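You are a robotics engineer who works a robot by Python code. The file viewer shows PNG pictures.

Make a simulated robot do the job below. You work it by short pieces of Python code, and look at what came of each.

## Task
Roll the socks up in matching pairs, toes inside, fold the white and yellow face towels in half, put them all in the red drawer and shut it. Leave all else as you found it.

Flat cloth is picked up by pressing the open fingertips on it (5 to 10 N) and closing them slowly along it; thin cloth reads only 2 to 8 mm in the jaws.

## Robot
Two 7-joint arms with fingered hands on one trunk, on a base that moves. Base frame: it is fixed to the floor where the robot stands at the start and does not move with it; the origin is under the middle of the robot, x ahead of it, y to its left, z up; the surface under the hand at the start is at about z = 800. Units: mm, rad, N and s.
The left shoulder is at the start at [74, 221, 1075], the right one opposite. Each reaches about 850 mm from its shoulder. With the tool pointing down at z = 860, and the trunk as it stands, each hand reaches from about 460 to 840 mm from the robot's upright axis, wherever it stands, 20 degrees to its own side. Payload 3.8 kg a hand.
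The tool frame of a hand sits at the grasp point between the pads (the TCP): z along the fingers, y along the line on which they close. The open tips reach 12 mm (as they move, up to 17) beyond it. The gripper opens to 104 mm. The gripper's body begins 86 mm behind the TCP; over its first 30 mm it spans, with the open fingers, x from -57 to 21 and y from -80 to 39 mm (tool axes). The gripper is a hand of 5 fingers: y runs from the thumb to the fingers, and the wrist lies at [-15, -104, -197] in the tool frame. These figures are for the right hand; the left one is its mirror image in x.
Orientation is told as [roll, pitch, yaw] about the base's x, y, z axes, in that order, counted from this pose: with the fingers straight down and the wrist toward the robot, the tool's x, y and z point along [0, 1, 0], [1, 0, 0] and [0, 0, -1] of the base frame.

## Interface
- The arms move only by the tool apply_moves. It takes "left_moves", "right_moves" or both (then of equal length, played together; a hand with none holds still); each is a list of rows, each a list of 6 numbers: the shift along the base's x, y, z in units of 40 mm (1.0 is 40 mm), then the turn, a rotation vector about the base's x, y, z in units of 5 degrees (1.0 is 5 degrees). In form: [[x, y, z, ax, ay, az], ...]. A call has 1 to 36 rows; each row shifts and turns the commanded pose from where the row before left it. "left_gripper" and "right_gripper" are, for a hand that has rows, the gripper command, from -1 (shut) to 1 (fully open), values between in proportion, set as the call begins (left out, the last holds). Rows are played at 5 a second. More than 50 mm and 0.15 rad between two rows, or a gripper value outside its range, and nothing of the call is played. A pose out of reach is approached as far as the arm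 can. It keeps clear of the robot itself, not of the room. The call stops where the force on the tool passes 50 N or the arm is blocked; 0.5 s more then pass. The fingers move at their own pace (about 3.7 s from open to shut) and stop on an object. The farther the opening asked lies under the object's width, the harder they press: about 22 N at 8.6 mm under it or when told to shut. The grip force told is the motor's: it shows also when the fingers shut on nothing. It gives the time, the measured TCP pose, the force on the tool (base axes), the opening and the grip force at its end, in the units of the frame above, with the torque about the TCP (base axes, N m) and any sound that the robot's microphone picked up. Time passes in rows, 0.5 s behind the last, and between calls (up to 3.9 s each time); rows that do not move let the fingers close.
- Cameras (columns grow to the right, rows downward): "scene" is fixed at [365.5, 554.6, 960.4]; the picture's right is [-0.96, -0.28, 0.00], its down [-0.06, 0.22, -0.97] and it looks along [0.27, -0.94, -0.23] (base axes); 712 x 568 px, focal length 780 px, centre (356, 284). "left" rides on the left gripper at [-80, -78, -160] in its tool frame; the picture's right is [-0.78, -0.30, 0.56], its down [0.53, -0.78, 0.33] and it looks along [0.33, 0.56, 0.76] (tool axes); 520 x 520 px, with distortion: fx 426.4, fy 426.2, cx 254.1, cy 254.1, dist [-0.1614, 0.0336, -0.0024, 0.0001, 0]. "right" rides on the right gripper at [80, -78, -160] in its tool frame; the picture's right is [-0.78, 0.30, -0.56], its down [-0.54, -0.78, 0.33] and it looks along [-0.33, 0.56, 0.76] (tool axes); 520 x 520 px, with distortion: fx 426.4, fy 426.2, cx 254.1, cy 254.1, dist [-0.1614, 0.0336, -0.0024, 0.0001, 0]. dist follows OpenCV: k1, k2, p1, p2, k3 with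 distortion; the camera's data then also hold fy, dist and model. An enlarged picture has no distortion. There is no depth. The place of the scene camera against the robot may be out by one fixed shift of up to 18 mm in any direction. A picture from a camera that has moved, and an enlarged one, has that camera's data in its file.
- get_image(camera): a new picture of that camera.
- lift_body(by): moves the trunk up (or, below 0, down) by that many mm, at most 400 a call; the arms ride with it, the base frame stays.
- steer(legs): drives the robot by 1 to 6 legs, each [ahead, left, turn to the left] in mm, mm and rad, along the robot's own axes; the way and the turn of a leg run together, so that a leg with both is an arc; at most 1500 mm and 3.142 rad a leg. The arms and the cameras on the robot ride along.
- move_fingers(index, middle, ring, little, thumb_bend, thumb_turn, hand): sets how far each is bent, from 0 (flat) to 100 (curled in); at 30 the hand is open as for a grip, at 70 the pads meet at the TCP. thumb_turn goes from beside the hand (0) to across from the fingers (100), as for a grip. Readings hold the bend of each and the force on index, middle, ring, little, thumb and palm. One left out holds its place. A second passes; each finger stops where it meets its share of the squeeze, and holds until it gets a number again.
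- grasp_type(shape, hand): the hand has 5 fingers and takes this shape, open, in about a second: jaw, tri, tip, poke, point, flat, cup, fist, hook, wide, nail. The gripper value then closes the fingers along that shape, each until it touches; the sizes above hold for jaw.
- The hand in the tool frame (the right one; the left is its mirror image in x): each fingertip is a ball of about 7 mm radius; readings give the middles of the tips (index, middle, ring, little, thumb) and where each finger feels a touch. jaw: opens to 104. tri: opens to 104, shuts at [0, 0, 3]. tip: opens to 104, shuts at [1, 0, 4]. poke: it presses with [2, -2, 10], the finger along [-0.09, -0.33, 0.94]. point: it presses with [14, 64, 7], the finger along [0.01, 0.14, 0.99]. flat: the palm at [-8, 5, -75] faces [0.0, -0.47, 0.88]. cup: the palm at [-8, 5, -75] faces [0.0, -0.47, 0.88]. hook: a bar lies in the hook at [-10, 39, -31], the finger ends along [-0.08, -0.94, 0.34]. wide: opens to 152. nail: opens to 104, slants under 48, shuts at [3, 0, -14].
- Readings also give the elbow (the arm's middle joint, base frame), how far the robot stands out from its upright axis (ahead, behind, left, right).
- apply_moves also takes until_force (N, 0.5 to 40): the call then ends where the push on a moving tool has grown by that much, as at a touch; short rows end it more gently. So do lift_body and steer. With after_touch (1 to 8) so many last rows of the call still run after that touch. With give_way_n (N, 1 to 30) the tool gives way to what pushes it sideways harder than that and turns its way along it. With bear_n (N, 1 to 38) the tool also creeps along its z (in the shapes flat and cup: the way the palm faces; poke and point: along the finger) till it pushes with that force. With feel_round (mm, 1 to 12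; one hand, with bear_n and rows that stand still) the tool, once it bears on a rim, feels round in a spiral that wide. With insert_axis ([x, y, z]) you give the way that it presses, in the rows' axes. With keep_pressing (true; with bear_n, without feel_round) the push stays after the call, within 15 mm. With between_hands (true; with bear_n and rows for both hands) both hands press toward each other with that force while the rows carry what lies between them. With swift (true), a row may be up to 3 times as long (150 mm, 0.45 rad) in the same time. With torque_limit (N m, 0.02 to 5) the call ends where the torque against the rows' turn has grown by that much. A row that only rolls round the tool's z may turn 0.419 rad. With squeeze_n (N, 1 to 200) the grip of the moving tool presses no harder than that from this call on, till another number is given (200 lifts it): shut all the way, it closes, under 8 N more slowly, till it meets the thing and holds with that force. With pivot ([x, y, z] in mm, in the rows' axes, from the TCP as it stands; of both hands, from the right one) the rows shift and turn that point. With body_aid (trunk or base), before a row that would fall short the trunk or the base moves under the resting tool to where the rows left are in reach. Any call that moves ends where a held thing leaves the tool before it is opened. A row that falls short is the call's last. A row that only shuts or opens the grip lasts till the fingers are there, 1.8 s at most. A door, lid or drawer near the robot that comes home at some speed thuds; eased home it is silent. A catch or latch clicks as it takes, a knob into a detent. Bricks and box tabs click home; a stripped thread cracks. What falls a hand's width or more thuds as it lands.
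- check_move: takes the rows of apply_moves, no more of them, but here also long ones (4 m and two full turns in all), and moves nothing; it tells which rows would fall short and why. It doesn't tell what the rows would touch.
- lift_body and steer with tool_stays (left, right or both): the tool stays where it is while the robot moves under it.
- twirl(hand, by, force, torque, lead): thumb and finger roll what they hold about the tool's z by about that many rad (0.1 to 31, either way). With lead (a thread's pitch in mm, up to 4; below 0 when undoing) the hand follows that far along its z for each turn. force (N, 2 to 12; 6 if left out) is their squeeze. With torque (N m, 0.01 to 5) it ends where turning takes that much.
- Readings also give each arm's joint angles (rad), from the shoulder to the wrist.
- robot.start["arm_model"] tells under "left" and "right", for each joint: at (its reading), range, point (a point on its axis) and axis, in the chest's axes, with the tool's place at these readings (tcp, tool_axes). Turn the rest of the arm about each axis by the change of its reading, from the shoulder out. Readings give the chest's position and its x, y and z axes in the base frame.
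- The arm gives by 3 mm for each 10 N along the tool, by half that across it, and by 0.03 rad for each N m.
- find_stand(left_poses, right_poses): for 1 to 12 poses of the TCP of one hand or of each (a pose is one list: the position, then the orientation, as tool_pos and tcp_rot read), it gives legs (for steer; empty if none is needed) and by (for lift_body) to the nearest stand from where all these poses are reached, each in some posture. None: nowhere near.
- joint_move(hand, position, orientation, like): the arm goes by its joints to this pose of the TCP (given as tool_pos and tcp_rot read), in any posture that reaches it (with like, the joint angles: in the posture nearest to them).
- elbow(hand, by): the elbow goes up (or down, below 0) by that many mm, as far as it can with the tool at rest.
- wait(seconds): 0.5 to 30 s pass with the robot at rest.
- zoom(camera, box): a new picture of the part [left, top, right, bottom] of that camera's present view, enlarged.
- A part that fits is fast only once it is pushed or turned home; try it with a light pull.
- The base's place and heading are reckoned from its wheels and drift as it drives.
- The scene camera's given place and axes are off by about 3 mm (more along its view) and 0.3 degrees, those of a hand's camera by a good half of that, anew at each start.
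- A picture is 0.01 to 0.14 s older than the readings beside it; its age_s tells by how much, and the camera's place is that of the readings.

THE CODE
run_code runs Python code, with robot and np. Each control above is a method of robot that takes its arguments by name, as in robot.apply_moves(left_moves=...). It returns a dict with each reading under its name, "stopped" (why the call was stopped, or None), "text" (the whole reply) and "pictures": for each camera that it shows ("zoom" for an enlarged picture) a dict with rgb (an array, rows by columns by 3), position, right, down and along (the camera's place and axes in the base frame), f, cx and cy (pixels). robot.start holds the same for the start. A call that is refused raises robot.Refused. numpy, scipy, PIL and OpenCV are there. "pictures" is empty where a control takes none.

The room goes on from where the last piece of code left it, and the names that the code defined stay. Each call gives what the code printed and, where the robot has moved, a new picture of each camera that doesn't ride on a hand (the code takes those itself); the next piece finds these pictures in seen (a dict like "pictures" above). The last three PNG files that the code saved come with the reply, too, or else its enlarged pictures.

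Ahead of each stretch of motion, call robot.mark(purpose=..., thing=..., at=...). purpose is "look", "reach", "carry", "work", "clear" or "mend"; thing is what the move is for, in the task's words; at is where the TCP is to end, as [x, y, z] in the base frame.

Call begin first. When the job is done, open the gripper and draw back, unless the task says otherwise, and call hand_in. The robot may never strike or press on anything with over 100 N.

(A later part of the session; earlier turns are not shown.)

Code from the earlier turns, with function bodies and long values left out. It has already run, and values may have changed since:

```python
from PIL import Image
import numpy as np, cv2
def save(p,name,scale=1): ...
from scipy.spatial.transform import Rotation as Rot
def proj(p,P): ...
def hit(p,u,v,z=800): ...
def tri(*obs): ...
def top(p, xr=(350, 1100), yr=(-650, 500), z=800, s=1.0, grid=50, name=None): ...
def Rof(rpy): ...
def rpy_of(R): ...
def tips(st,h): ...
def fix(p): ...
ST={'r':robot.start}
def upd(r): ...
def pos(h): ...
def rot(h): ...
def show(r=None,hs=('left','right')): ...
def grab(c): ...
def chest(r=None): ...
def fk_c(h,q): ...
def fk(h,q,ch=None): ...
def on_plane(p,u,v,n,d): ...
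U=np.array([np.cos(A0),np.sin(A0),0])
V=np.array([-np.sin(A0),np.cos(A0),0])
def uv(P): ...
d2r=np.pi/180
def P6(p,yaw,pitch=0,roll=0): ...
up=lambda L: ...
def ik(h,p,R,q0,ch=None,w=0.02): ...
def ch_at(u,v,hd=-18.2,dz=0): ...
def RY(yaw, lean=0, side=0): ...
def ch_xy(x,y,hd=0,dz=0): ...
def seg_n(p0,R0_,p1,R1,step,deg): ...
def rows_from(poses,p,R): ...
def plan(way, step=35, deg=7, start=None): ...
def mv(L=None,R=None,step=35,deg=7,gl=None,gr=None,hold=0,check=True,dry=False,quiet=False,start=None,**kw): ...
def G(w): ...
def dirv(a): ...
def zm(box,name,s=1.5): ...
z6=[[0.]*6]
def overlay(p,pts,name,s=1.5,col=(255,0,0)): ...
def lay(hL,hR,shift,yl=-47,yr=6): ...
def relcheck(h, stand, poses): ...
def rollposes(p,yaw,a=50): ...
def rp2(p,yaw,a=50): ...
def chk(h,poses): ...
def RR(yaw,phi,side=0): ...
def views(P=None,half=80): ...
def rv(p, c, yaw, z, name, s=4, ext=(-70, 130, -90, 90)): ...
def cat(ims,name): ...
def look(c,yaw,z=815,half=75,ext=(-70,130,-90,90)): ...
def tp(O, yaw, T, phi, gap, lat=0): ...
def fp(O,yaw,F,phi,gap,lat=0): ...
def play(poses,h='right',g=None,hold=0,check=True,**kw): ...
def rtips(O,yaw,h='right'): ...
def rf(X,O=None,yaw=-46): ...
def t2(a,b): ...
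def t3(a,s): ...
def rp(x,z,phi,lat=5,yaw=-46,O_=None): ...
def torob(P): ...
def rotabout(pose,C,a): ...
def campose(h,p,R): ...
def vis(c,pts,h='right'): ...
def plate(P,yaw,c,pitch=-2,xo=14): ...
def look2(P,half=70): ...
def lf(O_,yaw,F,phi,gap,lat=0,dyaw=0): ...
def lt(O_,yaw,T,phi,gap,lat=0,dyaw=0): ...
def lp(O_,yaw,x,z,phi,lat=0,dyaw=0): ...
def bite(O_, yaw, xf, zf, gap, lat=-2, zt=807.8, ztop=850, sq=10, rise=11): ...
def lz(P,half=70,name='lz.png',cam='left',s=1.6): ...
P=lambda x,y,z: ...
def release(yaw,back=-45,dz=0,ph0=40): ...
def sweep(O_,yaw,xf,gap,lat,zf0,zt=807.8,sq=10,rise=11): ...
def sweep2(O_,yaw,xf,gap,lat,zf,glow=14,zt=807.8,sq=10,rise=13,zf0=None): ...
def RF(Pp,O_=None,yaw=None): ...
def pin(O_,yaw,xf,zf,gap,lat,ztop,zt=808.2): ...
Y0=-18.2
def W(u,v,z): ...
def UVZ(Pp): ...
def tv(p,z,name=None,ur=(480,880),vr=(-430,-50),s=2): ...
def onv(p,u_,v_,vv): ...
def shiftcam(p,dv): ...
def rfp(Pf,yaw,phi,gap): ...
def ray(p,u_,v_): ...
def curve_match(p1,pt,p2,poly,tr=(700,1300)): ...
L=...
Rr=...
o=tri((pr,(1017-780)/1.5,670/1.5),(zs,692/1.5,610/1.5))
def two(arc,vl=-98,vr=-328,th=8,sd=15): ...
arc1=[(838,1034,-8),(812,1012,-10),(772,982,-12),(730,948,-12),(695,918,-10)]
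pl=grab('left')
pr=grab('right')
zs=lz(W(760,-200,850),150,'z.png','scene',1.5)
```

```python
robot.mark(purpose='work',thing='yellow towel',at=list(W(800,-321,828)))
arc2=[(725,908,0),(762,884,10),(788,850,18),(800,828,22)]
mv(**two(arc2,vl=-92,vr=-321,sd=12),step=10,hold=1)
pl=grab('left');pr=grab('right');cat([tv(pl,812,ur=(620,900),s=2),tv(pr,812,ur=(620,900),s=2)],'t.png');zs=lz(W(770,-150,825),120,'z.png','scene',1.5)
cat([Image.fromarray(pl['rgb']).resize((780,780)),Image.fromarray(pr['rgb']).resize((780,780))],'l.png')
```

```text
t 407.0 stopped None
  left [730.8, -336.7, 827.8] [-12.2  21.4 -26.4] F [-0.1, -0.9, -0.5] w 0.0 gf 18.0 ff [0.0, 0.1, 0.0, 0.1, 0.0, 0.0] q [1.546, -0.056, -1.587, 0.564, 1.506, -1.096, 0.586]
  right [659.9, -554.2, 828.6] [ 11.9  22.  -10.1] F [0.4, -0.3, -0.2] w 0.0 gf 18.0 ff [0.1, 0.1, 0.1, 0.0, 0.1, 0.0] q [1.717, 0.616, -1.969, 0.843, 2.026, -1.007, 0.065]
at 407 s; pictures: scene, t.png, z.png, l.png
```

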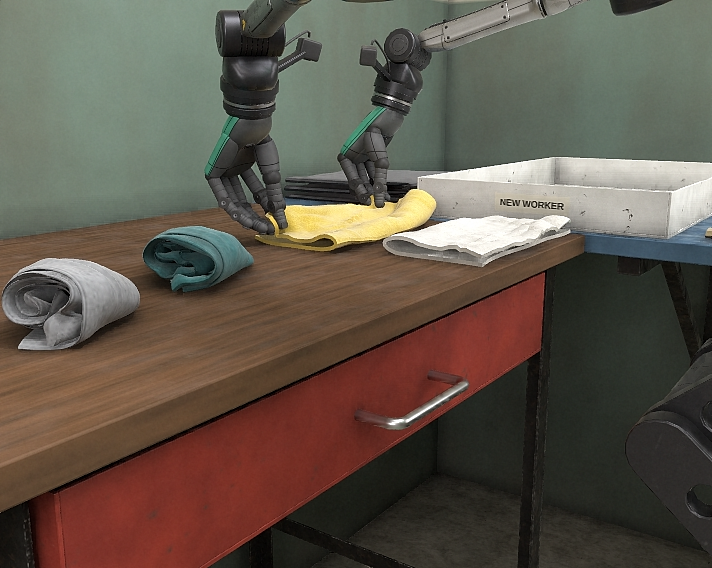

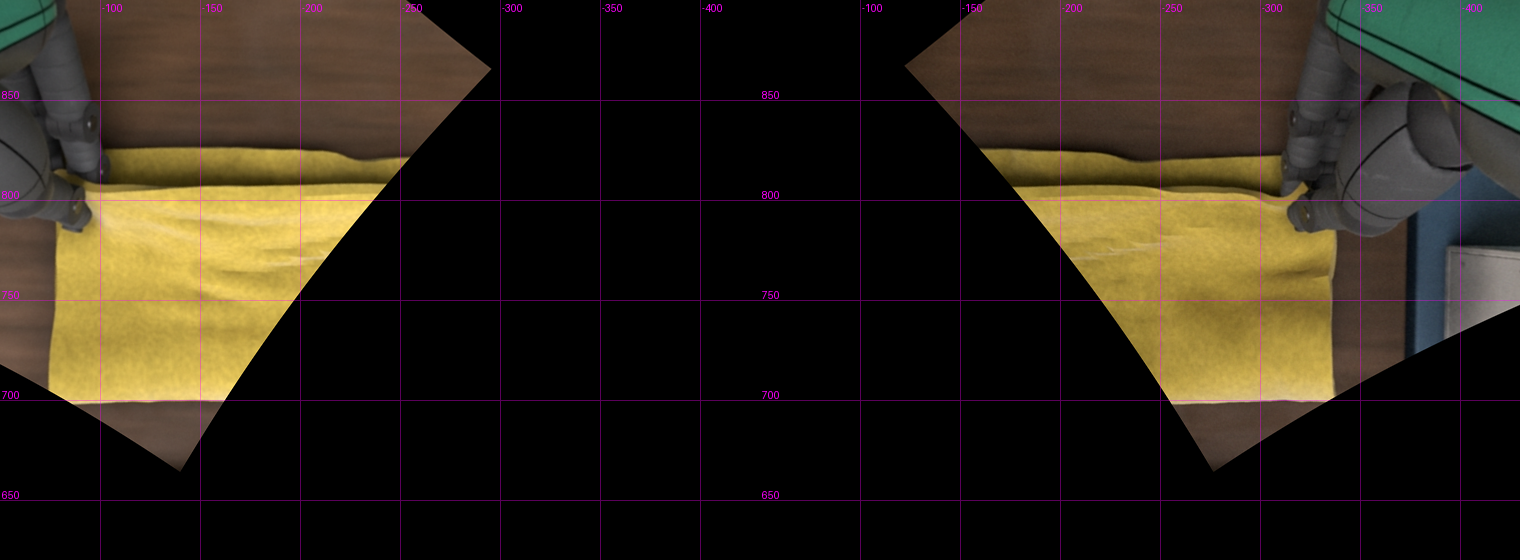

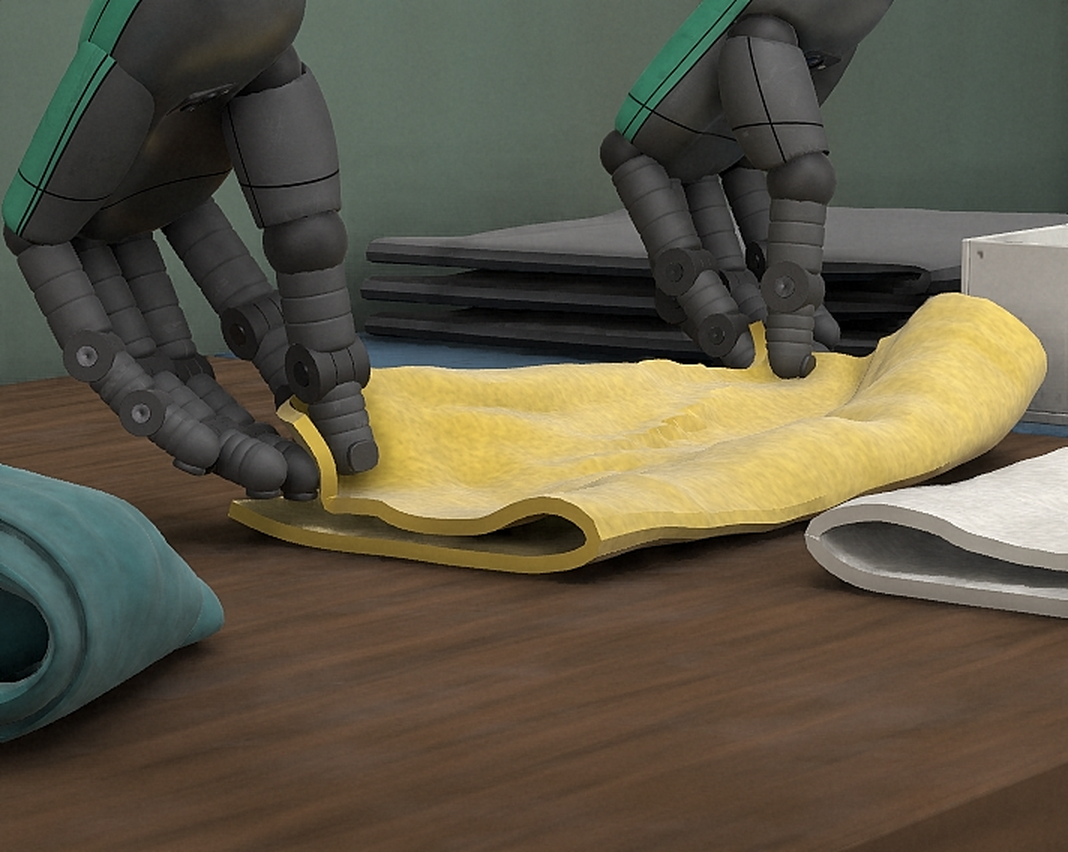

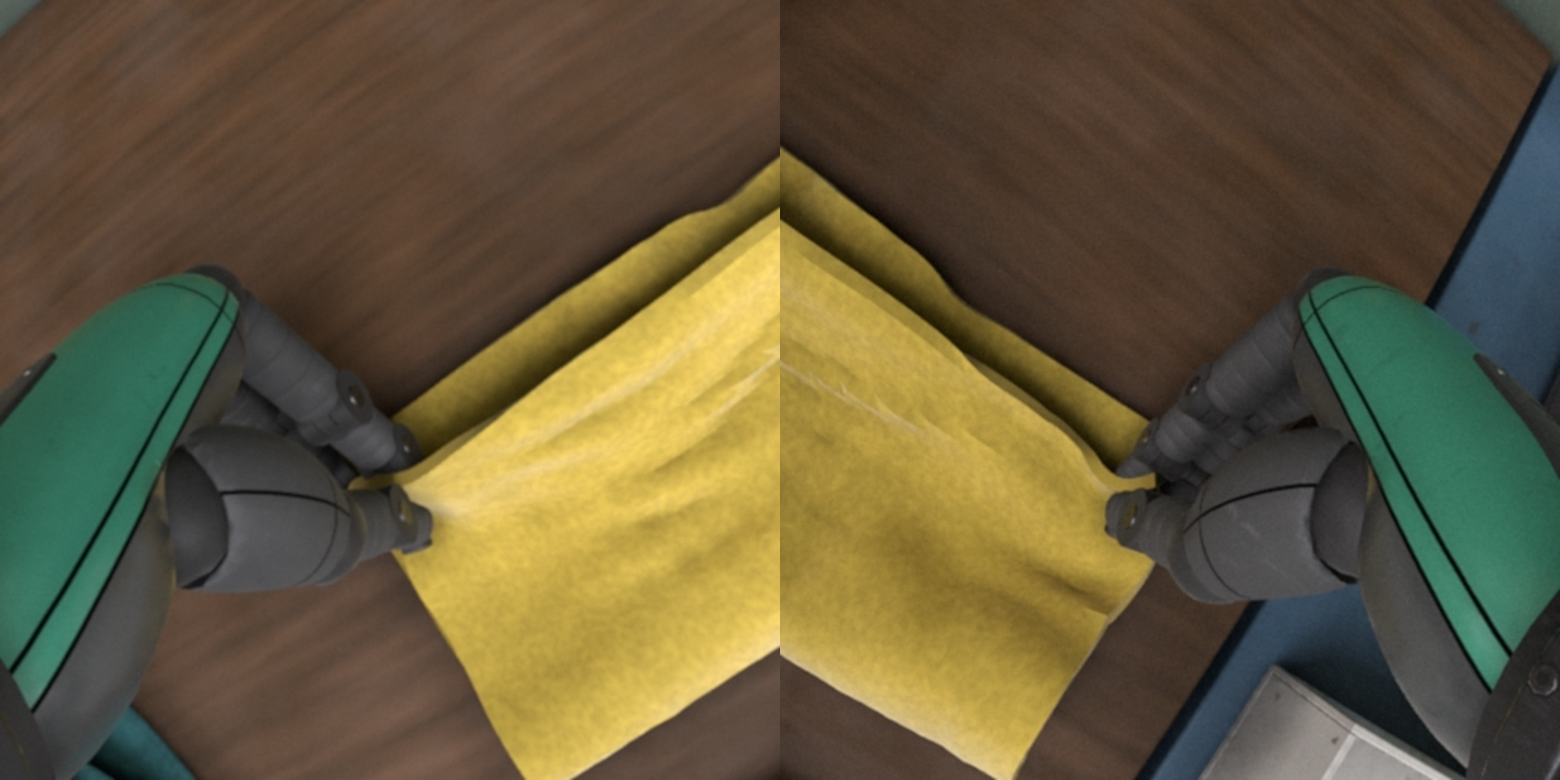

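```python
robot.mark(purpose='clear',thing='yellow towel',at=list(W(760,-321,900)))
mv(**two([(818,831,8)],vl=-92,vr=-321,sd=8),step=2.7,gl=G(36),gr=G(36),quiet=True)
lz(W(770,-150,825),120,'a.png','scene',1.3)
mv(**two([(822,850,2),(790,890,0),(750,905,0)],vl=-92,vr=-321,sd=0),step=[8,18,20],hold=1)
pl=grab('left');pr=grab('right');cat([tv(pl,812,ur=(620,900),s=2),tv(pr,812,ur=(620,900),s=2)],'t.png');zs=lz(W(730,-200,825),150,'z.png','scene',1.5)
```

```text
t 411.1 stopped None
  left [683.4, -321.4, 905.1] [  0.1   0.2 -26.3] F [0.2, -0.7, -0.4] w 35.4 gf 0.0 ff [0.1, 0.0, 0.0, 0.0, 0.0, 0.1] q [1.82, 0.253, -1.812, 1.47, 1.07, -1.107, 1.271]
  right [611.4, -539.1, 906.0] [  0.1  -0.2 -10. ] F [0.6, -0.6, -0.5] w 36.2 gf 0.0 ff [0.0, 0.1, 0.0, 0.0, 0.1, 0.1] q [2.053, 1.079, -2.101, 1.737, 1.3, -0.759, 0.66]
at 411 s; pictures: scene, a.png, t.png, z.png
```

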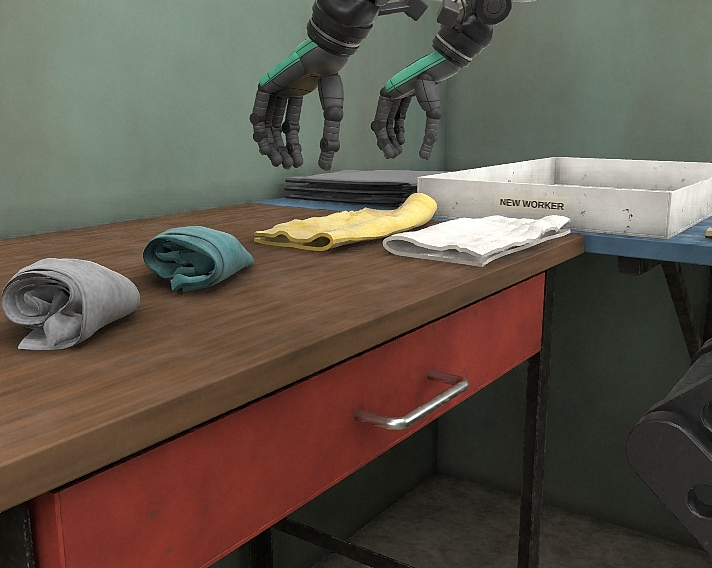

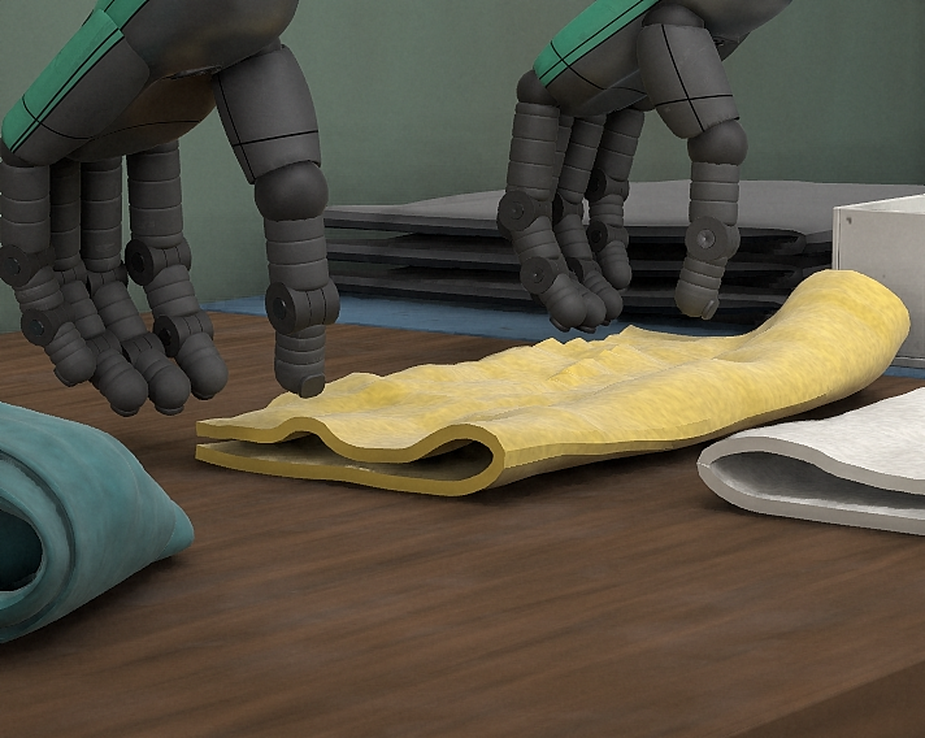

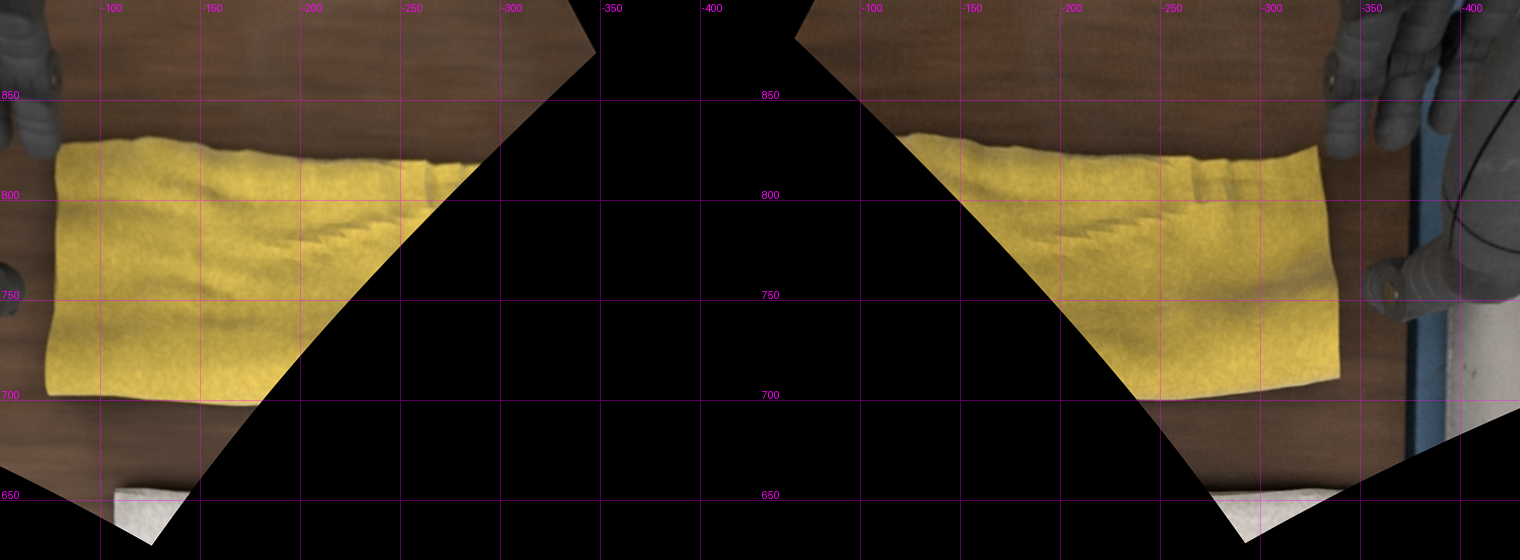

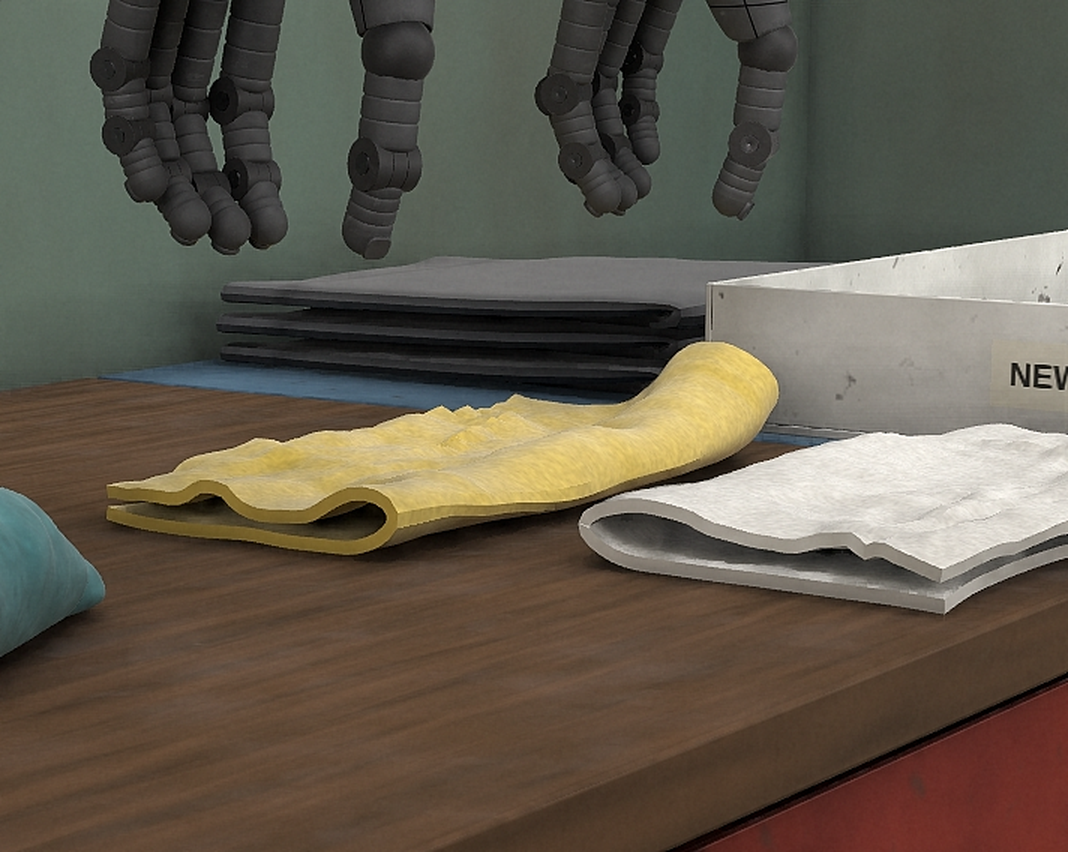

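```python
for ub,vb in ((40,-37),(10,-37),(-20,-37),(10,0)):
    st=(*W(ub,vb,0)[:2],-18.7)
    print('--- base',ub,vb)
    for nm,h,ps in (('yellow L','left',[(W(712,-105,860),RY(Y0-12,-12)),(W(712,-105,818),RY(Y0-12,-12))]),
                    ('yellow R','right',[(W(712,-300,860),RY(Y0+12,-12)),(W(712,-300,818),RY(Y0+12,-12))]),
                    ('teal L','left',[(W(745,100,880),RY(Y0+22,-10)),(W(745,100,822),RY(Y0+22,-10))]),
                    ('grey L','left',[(W(690,280,880),RY(Y0+25,-10)),(W(690,280,822),RY(Y0+25,-10))]),
                    ('in L','left',[(W(470,-20,820),RY(Y0-10,0)),(W(370,-20,692),RY(Y0-10,15))]),
                    ('in R','right',[(W(470,-220,820),RY(Y0+10,0)),(W(370,-220,692),RY(Y0+10,15))]),
                    ('in roll','left',[(W(420,280,850),RY(Y0,0)),(W(420,280,695),RY(Y0,5))])):
        print(nm,relcheck(h,st,ps)[:165])
zm([330,250,712,568],'z.png');
```

```text
--- base 40 -37
yellow L every row is in reach
yellow R every row is in reach
teal L every row is in reach
grey L every row is in reach
in L every row is in reach
in R every row is in reach
in roll every row is in reach
--- base 10 -37
yellow L every row is in reach
yellow R every row is in reach
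teal L every row is in reach
grey L every row is in reach
in L every row is in reach
in R every row is in reach
in roll every row is in reach
--- base -20 -37
yellow L every row is in reach
yellow R every row is in reach
teal L every row is in reach
grey L every row is in reach
in L every row is in reach
in R every row is in reach
in roll every row is in reach
--- base 10 0
yellow L every row is in reach
yellow R every row is in reach
teal L every row is in reach
grey L every row is in reach
in L every row is in reach
in R every row is in reach
in roll every row is in reach
at 411 s; pictures: scene, z.png
```

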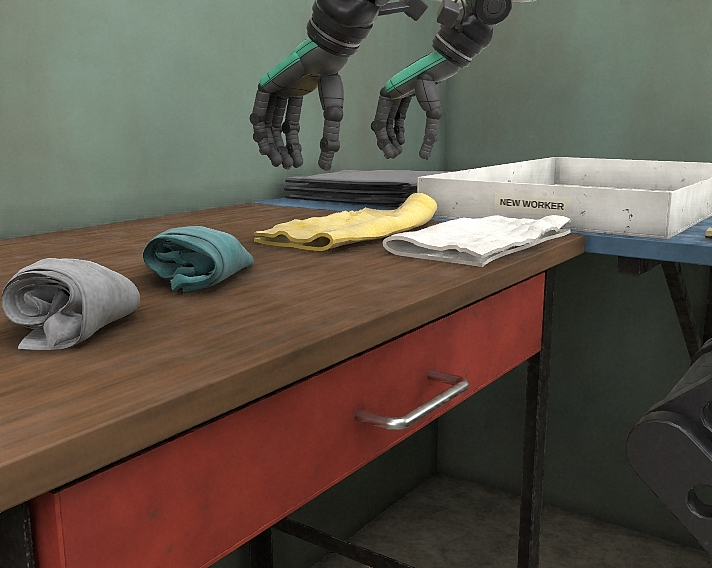

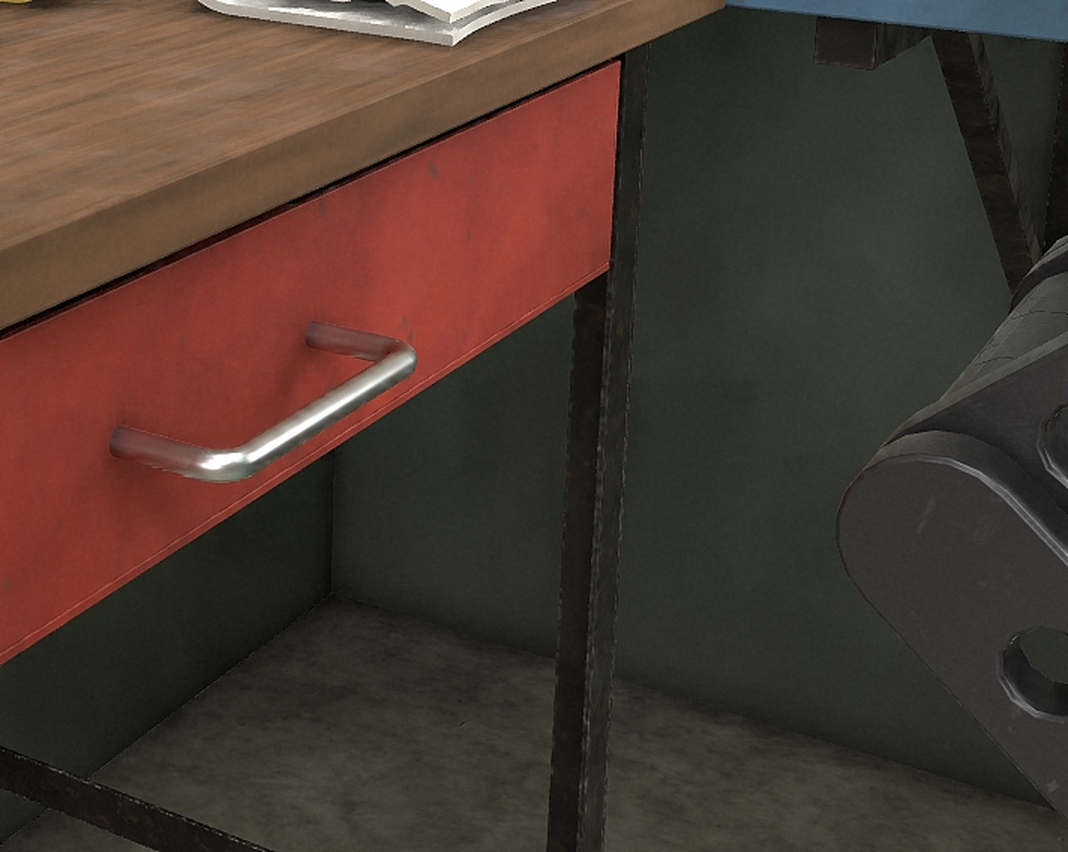

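```python
def hookpose(u,v,z,psi,ph,sd=0):
    R=RY(Y0+psi,ph,sd);return (W(u,v,z)-R@np.array([10,39,-31.]),R)
def relrows(h,stand,poses):
    x,y,hd=stand;bx,by,bh=ST['r']['robot x, y, heading']
    Rz=Rot.from_euler('z',bh-hd*d2r).as_matrix()
    ps=[(Rz@(np.array(p,float)-[x,y,0])+[bx,by,0],Rz@R) for p,R in poses]
    return robot.check_move(**{h+'_moves':rows_from(ps,pos(h),rot(h))})['text'].split('\n')[0]
for ub in (-20,-60):
  st=(*W(ub,-45,0)[:2],-18.7)
  for psi,p0,p1 in ((0,-65,-65),(-15,-65,-65),(-15,-60,-20),(0,-60,0),(-15,-60,0),(-25,-60,-30)):
    ps=[hookpose(477,85,800,psi,p0)]+[hookpose(477-40*k,85,717,psi,p0+(p1-p0)*min(1,max(0,(k-1)/3))) for k in range(8)]
    print(ub,psi,p0,p1,relrows('left',st,ps)[:200])
```

```text
-20 0 -65 -65 left hand would fall short: row 5, 6, 7, 8, 9 (row 5: the arm would meet the robot's body; short by 32.0 mm and 0.0 rad; no clear posture reaches the last pose from here; it does with the base 0.0 mm 
-20 -15 -65 -65 left hand would fall short: row 5, 6, 7, 8, 9 (row 5: the arm would meet the robot's body; short by 17.0 mm and 0.0 rad; no clear posture reaches the last pose from here; it does with the base -71.0 m
-20 -15 -60 -20 left hand would fall short: row 8, 9 (row 8: the arm would meet the robot's body; short by 4.0 mm and 0.0 rad; no clear posture reaches the last pose from here; it does with the base -100.0 mm ahead a
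-20 0 -60 0 left hand would fall short: row 9 (row 9: the arm would meet the robot's body; short by 37.0 mm and 0.0 rad; no clear posture reaches the last pose from here; it does with the base -71.0 mm ahead and 
-20 -15 -60 0 left hand would fall short: row 9 (row 9: the arm would meet the robot's body; short by 35.0 mm and 0.0 rad; no clear posture reaches the last pose from here; it does with the base -71.0 mm ahead and 
-20 -25 -60 -30 left hand would fall short: row 9 (row 9: the arm would meet the robot's body; short by 41.0 mm and 0.0 rad; no clear posture reaches the last pose from here; it does with the base -100.0 mm ahead and
-60 0 -65 -65 left hand would fall short: row 6, 7, 8, 9 (row 6: the arm would meet the robot's body; short by 32.0 mm and 0.0 rad; no clear posture reaches the last pose from here; it does with the base 0.0 mm ahe
-60 -15 -65 -65 left hand would fall short: row 6, 7, 8, 9 (row 6: the arm would meet the robot's body; short by 17.0 mm and 0.0 rad; no clear posture reaches the last pose from here; it does with the base -71.0 mm a
-60 -15 -60 -20 left hand would fall short: row 9 (row 9: the arm would meet the robot's body; short by 4.0 mm and 0.0 rad; the last pose is in reach with the trunk moved by -50.0 mm; with body_aid the robot looks fo
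-60 0 -60 0 every row is in reach
-60 -15 -60 0 every row is in reach
-60 -25 -60 -30 every row is in reach
at 411 s; pictures: scene
```

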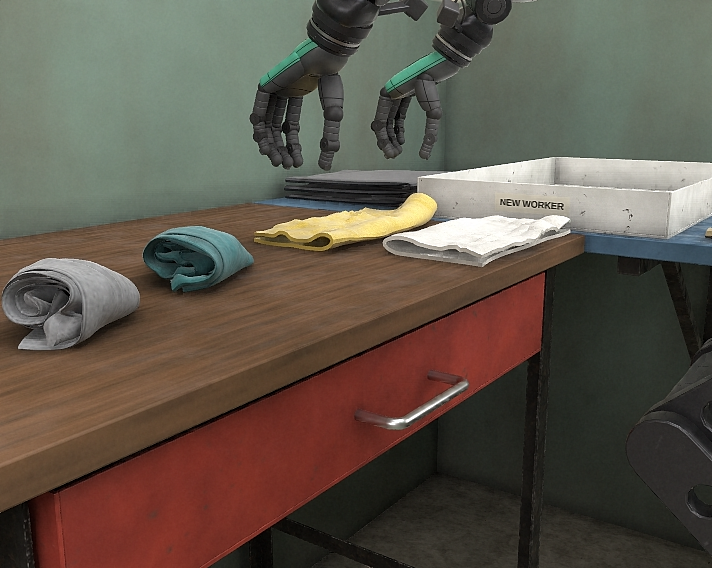

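```python
st=(*W(-42,-37,0)[:2],-18.7)
for nm,h,ps in (('yellow L','left',[(W(715,-105,860),RY(Y0-12,-12)),(W(722,-105,818),RY(Y0-12,-8))]),
                ('yellow R','right',[(W(712,-300,860),RY(Y0+12,-12)),(W(725,-300,818),RY(Y0+12,-8))]),
                ('teal L','left',[(W(745,100,880),RY(Y0+22,-10)),(W(745,100,822),RY(Y0+22,-10))]),
                ('grey L','left',[(W(690,280,880),RY(Y0+25,-10)),(W(690,280,822),RY(Y0+25,-10))]),
                ('pull','left',[(W(430,75,790),RY(Y0,-55)),(W(477,75,717),RY(Y0,-55)),(W(400,75,717),RY(Y0,-50)),(W(330,75,717),RY(Y0,-25)),(W(280,75,717),RY(Y0,-15)),(W(245,75,717),RY(Y0,-15)),(W(220,75,717),RY(Y0,-15))])):
    print(nm,relrows(h,st,ps)[:220])
```

```text
yellow L left hand would fall short: row 1, 2 (row 1: the arm is stretched; short by 6.0 mm and 0.0 rad; the last pose is in reach with the trunk moved by -150.0 mm; with body_aid the robot looks for a place from which the rows a
yellow R every row is in reach
teal L left hand would fall short: row 2 (row 2: the arm is stretched; short by 26.0 mm and 0.0 rad; the last pose is in reach with the trunk moved by -100.0 mm; with body_aid the robot looks for a place from which the rows are
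grey L every row is in reach
pull every row is in reach
at 411 s; pictures: scene
```

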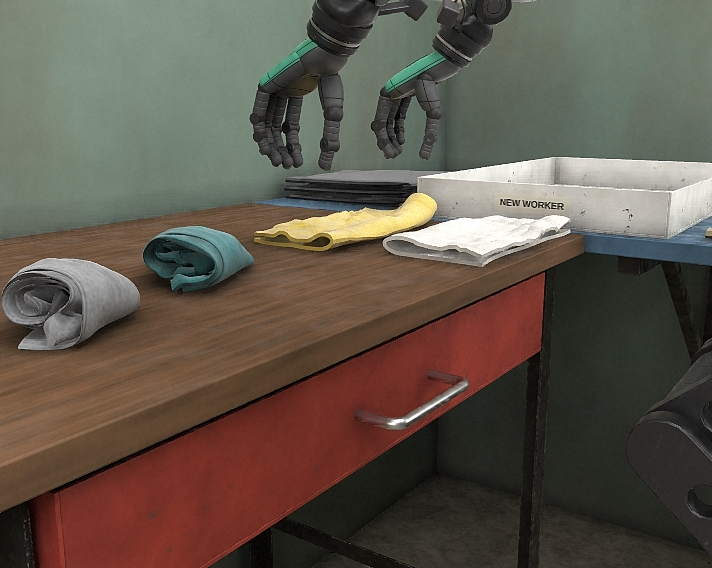

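```python
st=(*W(-15,-37,0)[:2],-18.7)
for nm,h,ps in (('yellow L','left',[(W(715,-105,860),RY(Y0-12,-12)),(W(722,-105,818),RY(Y0-12,-8))]),
                ('teal L','left',[(W(745,100,880),RY(Y0+22,-10)),(W(745,100,822),RY(Y0+22,-10))]),
                ('pull','left',[(W(430,85,790),RY(Y0,-55)),(W(477,85,717),RY(Y0,-55)),(W(420,85,717),RY(Y0,-50)),(W(360,85,717),RY(Y0,-28)),(W(300,85,717),RY(Y0,-15)),(W(245,85,717),RY(Y0,-15)),(W(225,85,717),RY(Y0,-15)),(W(205,85,717),RY(Y0,-15))])):
    print(nm,relrows(h,st,ps)[:220])
```

```text
yellow L left hand would fall short: row 2 (row 2: the arm is stretched; short by 6.0 mm and 0.017 rad; the last pose is in reach with the trunk moved by -100.0 mm; with body_aid the robot looks for a place from which the rows ar
teal L every row is in reach
pull every row is in reach
at 411 s; pictures: scene
```

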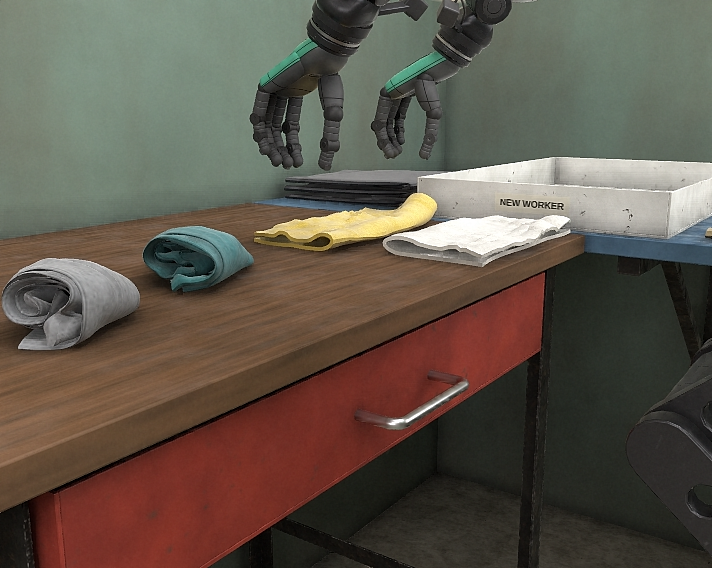

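```python
robot.mark(purpose='reach',thing='red drawer handle',at=list(W(430,80,765)))
r=upd(robot.steer(legs=[[-160,0,0]]));show(r);print(r['robot x, y, heading'],uv([*r['robot x, y, heading'][:2],0]))
mv(L=[(W(500,-20,900),RY(Y0-4,-22)),(W(435,60,840),RY(Y0,-45)),(W(425,78,770),RY(Y0,-55))],step=[25,25,18],deg=6,gl=G(34),hold=1)
print(ST['r']['left_elbow'])
pl=grab('left');pr=grab('right');save(pl,'l.png',1.6);zs=lz(W(480,72,730),110,'z.png','scene',1.4)
```

```text
t 413.2 stopped None
  left [534.3, -270.3, 904.3] [  0.1   0.4 -26.3] F [0.1, -0.7, -0.2] w 35.4 gf 0.1 ff [0.0, 0.0, 0.1, 0.0, 0.1, 0.1] q [1.819, 0.251, -1.812, 1.466, 1.073, -1.105, 1.265]
  right [463.0, -487.7, 905.0] [ 0.1  0.  -9.9] F [0.3, -0.6, -0.3] w 36.2 gf 0.1 ff [0.0, 0.1, 0.1, 0.0, 0.0, 0.0] q [2.053, 1.077, -2.101, 1.733, 1.304, -0.757, 0.656]
[-8.7, -30.9, -0.324] [  1.4 -32.1   0. ]
t 416.7 stopped None
  left [427.7, -58.4, 770.4] [ -0.3 -55.1 -18. ] F [-0.1, -0.7, -0.5] w 33.8 gf 0.0 ff [0.0, 0.0, 0.0, 0.0, 0.1, 0.0] q [1.058, 0.733, -2.138, 2.002, -0.972, -1.735, 2.11]
[334.2, 269.9, 987.0]
at 417 s; pictures: scene, l.png, z.png
```

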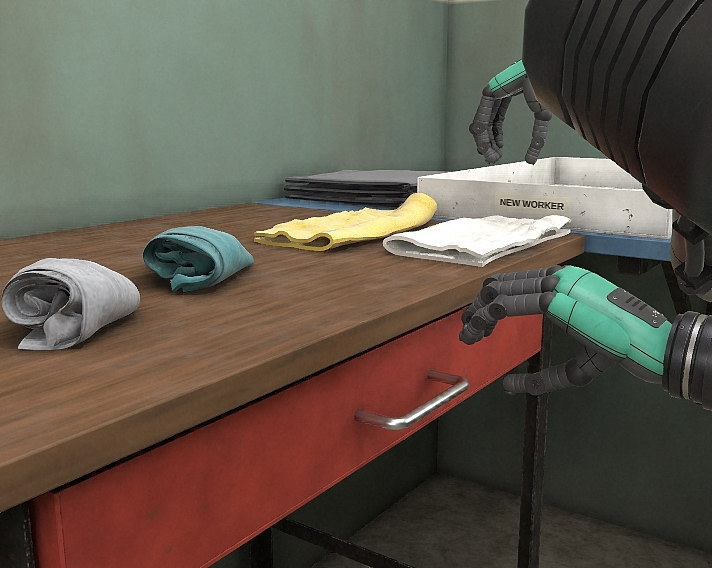

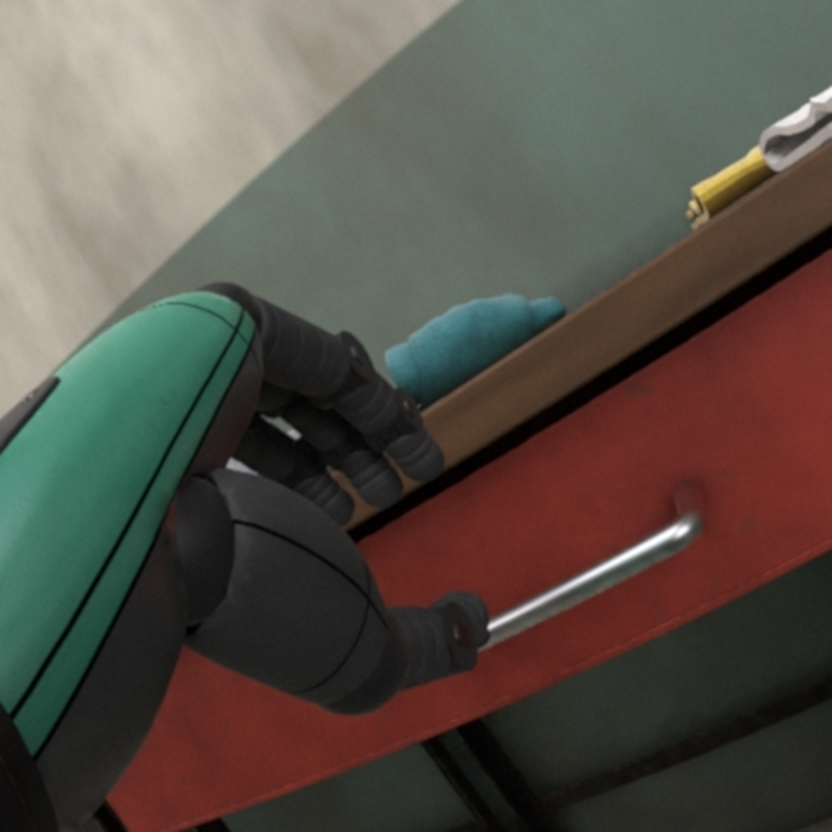

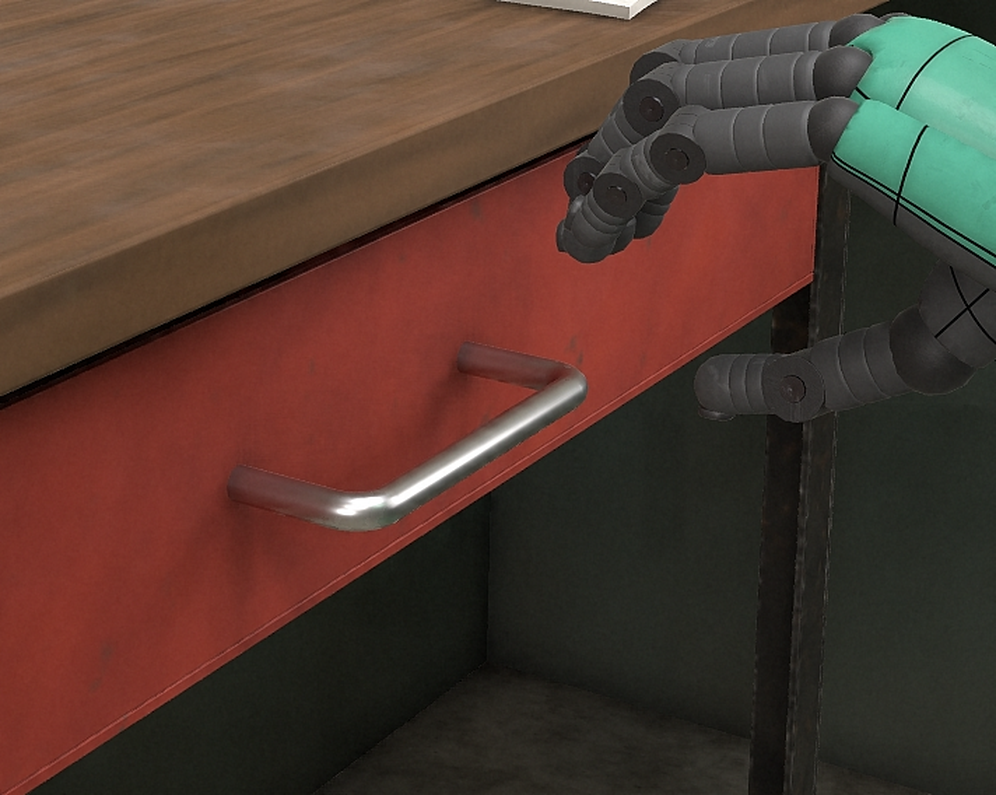

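```python
T=tips(ST['r'],'left')
print('thumb proj',(proj(zs,T[4])*1.4).round(0),'seen ~ (722,388)'); print('thumb -9V',(proj(zs,T[4]-9*V)*1.4).round(0), 'index',(proj(zs,T[0]-9*V)*1.4).round(0),'little',(proj(zs,T[3]-9*V)*1.4).round(0))
for dv in (0,9):
    pls=shiftcam(pl,-dv*V)
    for nm,A,S in (('right bend',(688,527),(568,382)),('right foot',(688,497),(470,357))):
        o=tri((pls,A[0]/1.6,A[1]/1.6),(zs,S[0]/1.4,S[1]/1.4));print(dv,nm,UVZ(o[0]+dv*V),np.round(o[1],1))
    polyH=np.array([(688,530),(600,575),(490,632)])/1.6
    for pt in [(530,415),(480,450),(430,482)]:
        Pp,e=curve_match(zs,(pt[0]/1.4,pt[1]/1.4),pls,polyH,(400,900));print(' bar',UVZ(Pp+dv*V),round(e,1))
# table edge from the left cam alone
for pt in ((430,405),(830,140)): print('table top edge',UVZ(hit(pl,pt[0]/1.6,pt[1]/1.6,800)))
print(UVZ(pl['position']))
```

```text
thumb proj [726. 390.] seen ~ (722,388)
thumb -9V [740. 379.] index [654. 210.] little [615. 222.]
0 right bend [484.8  19.9 715.6] [2.1 2.1]
0 right foot [519.   16.7 714.7] [2.8 2.8]
 bar [490.3  33.9 710.8] 0.2
 bar [487.3  69.5 712.5] 0.3
 bar [487.4  97.2 712.6] 0.3
9 right bend [489.1  20.5 713.1] [1.2 1.2]
9 right foot [523.8  17.3 712.2] [1.9 1.9]
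 bar [489.7  43.9 711.3] 0.1
 bar [487.   79.1 712.8] 0.3
 bar [487.8 105.5 712.2] 0.1
table top edge [1265.7  324.   800. ]
table top edge [-96.1 118.5 800. ]
[250.1  -2.3 797.8]
at 417 s; pictures: none, as the robot has not moved
```

```python
for nm,S,z in (('left foot',(235,485),714),('right foot',(466,356),714),('left bend',(372,510),714),('right bend',(568,382),714),('table top edge',(300,172),800),('table top edge',(10,297),800)):
    print(nm,UVZ(hit(zs,S[0]/1.4,S[1]/1.4,z)))
def onu(p,u_,v_,uu):
    c=np.array(p['position']);d=ray(p,u_,v_);return UVZ(c+d*(uu-c@U)/(d@U))
print('underside',onu(zs,300/1.4,266/1.4,507),'panel top',onu(zs,300/1.4,275/1.4,527),'panel bottom',onu(zs,300/1.4,612/1.4,527))
print('bar dia',(530-492)/1.4/zs['f']*np.linalg.norm(W(490,140,714)-zs['position']))
print(np.array([UVZ(t) for t in T]))
```

```text
left foot [527.5 131.1 714. ]
right foot [525.7   8.  714. ]
left bend [488.9 124.8 714. ]
right bend [489.7  11.  714. ]
table top edge [513.9 121.3 800. ]
table top edge [511.1 242.4 800. ]
underside [507.  131.8 778.7] panel top [527.  100.5 764.3] panel bottom [527.   99.3 665.1]
bar dia 9.832035652391603
[[441.2  71.8 787.7]
 [441.9  89.1 787.8]
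 [439.9 105.7 790.9]
 [429.4 121.1 798.6]
 [412.7  77.7 748.4]]
at 417 s; pictures: none, as the robot has not moved
```

```python
def barpose(u,ph,v=58,z=714.,dep=6):
    R=RY(Y0,ph);return (W(u,v,z)+R@np.array([0,0,dep]),R)
robot.mark(purpose='reach',thing='red drawer handle',at=list(barpose(487,-55)[0]))
mv(L=[barpose(487,-55,dep=-38)],step=14,gl=G(27),quiet=True)
mv(L=[barpose(487,-55)],step=7,until_force=8,hold=1)
print(np.array([UVZ(t) for t in tips(ST['r'],'left')]))
lz(W(487,70,720),70,'z.png','scene',1.4);lz(pos('left'),70,'a.png','left',1.5);
```

```text
t 420.2 stopped None
  left [486.1, -98.1, 710.7] [  0.5 -54.8 -18.6] F [-0.2, -0.5, -0.5] w 25.9 gf 0.1 ff [0.0, 0.1, 0.1, 0.0, 0.0, 0.1] q [0.974, 0.565, -2.011, 1.621, -0.918, -1.555, 2.227]
[[508.3  52.5 725.8]
 [507.8  69.4 725.6]
 [505.5  85.1 728.1]
 [495.  101.4 736.6]
 [482.5  58.5 691.6]]
at 420 s; pictures: scene, z.png, a.png
```

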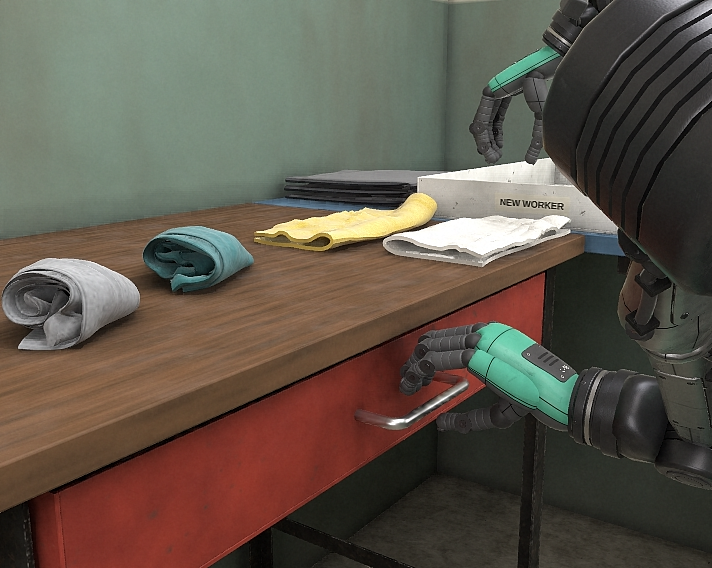

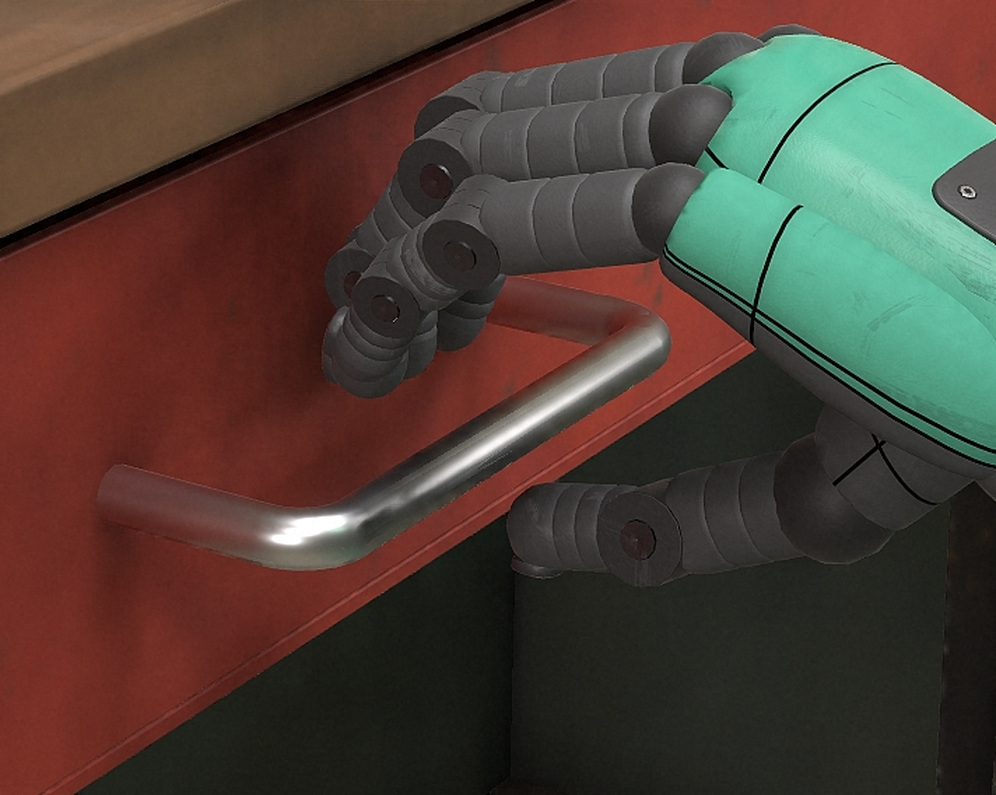

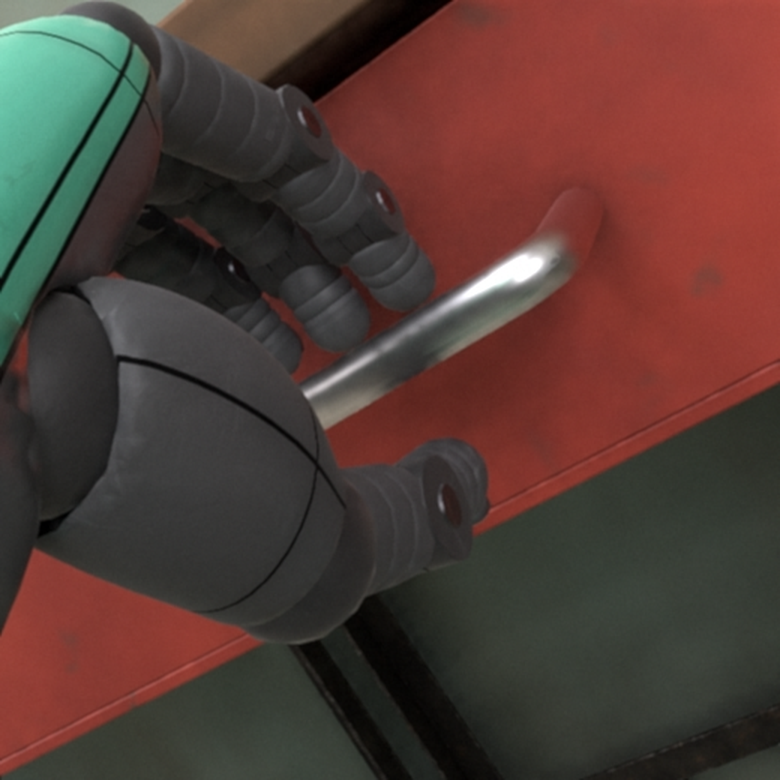

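```python
r=upd(robot.apply_moves(left_moves=z6*6,left_gripper=-1,squeeze_n=22));show(r,['left'])
print(np.array([UVZ(t) for t in tips(ST['r'],'left')]))
robot.mark(purpose='work',thing='red drawer',at=list(pos('left')-U*60))
row=lambda d:[list(-U*d/40)+[0,0,0]]
r=upd(robot.apply_moves(left_moves=row(3)*3+row(6)*2+row(10)*4,give_way_n=6));show(r,['left']);print(r['text'][:300] if r['stopped'] else '', [l for l in r['text'].split('\n') if 'sound' in l.lower() or 'click' in l.lower()])
print(UVZ(pos('left')))
lz(W(460,70,730),130,'z.png','scene',1.4);lz(pos('left'),70,'a.png','left',1.3);
```

```text
t 422.3 stopped None
  left [486.9, -98.7, 709.9] [  0.9 -54.7 -19.2] F [2.0, -2.5, -0.4] w 0.0 gf 22.4 ff [5.6, 0.1, 2.3, 3.7, 21.0, 0.1] q [0.976, 0.565, -2.012, 1.62, -0.918, -1.552, 2.224]
[[498.3  54.7 709.8]
 [494.9  70.1 708.1]
 [492.9  85.7 710.1]
 [488.4 101.1 723.6]
 [491.6  59.7 704.6]]
t 424.5 stopped None
  left [433.2, -79.7, 709.9] [  0.7 -54.8 -18.9] F [8.8, -3.8, -0.5] w 0.0 gf 21.9 ff [10.8, 0.0, 3.6, 2.7, 21.0, 0.1] q [0.899, 0.606, -2.037, 1.73, -1.002, -1.662, 2.176]
 []
[436.4  59.6 709.9]
at 425 s; pictures: scene, z.png, a.png
```

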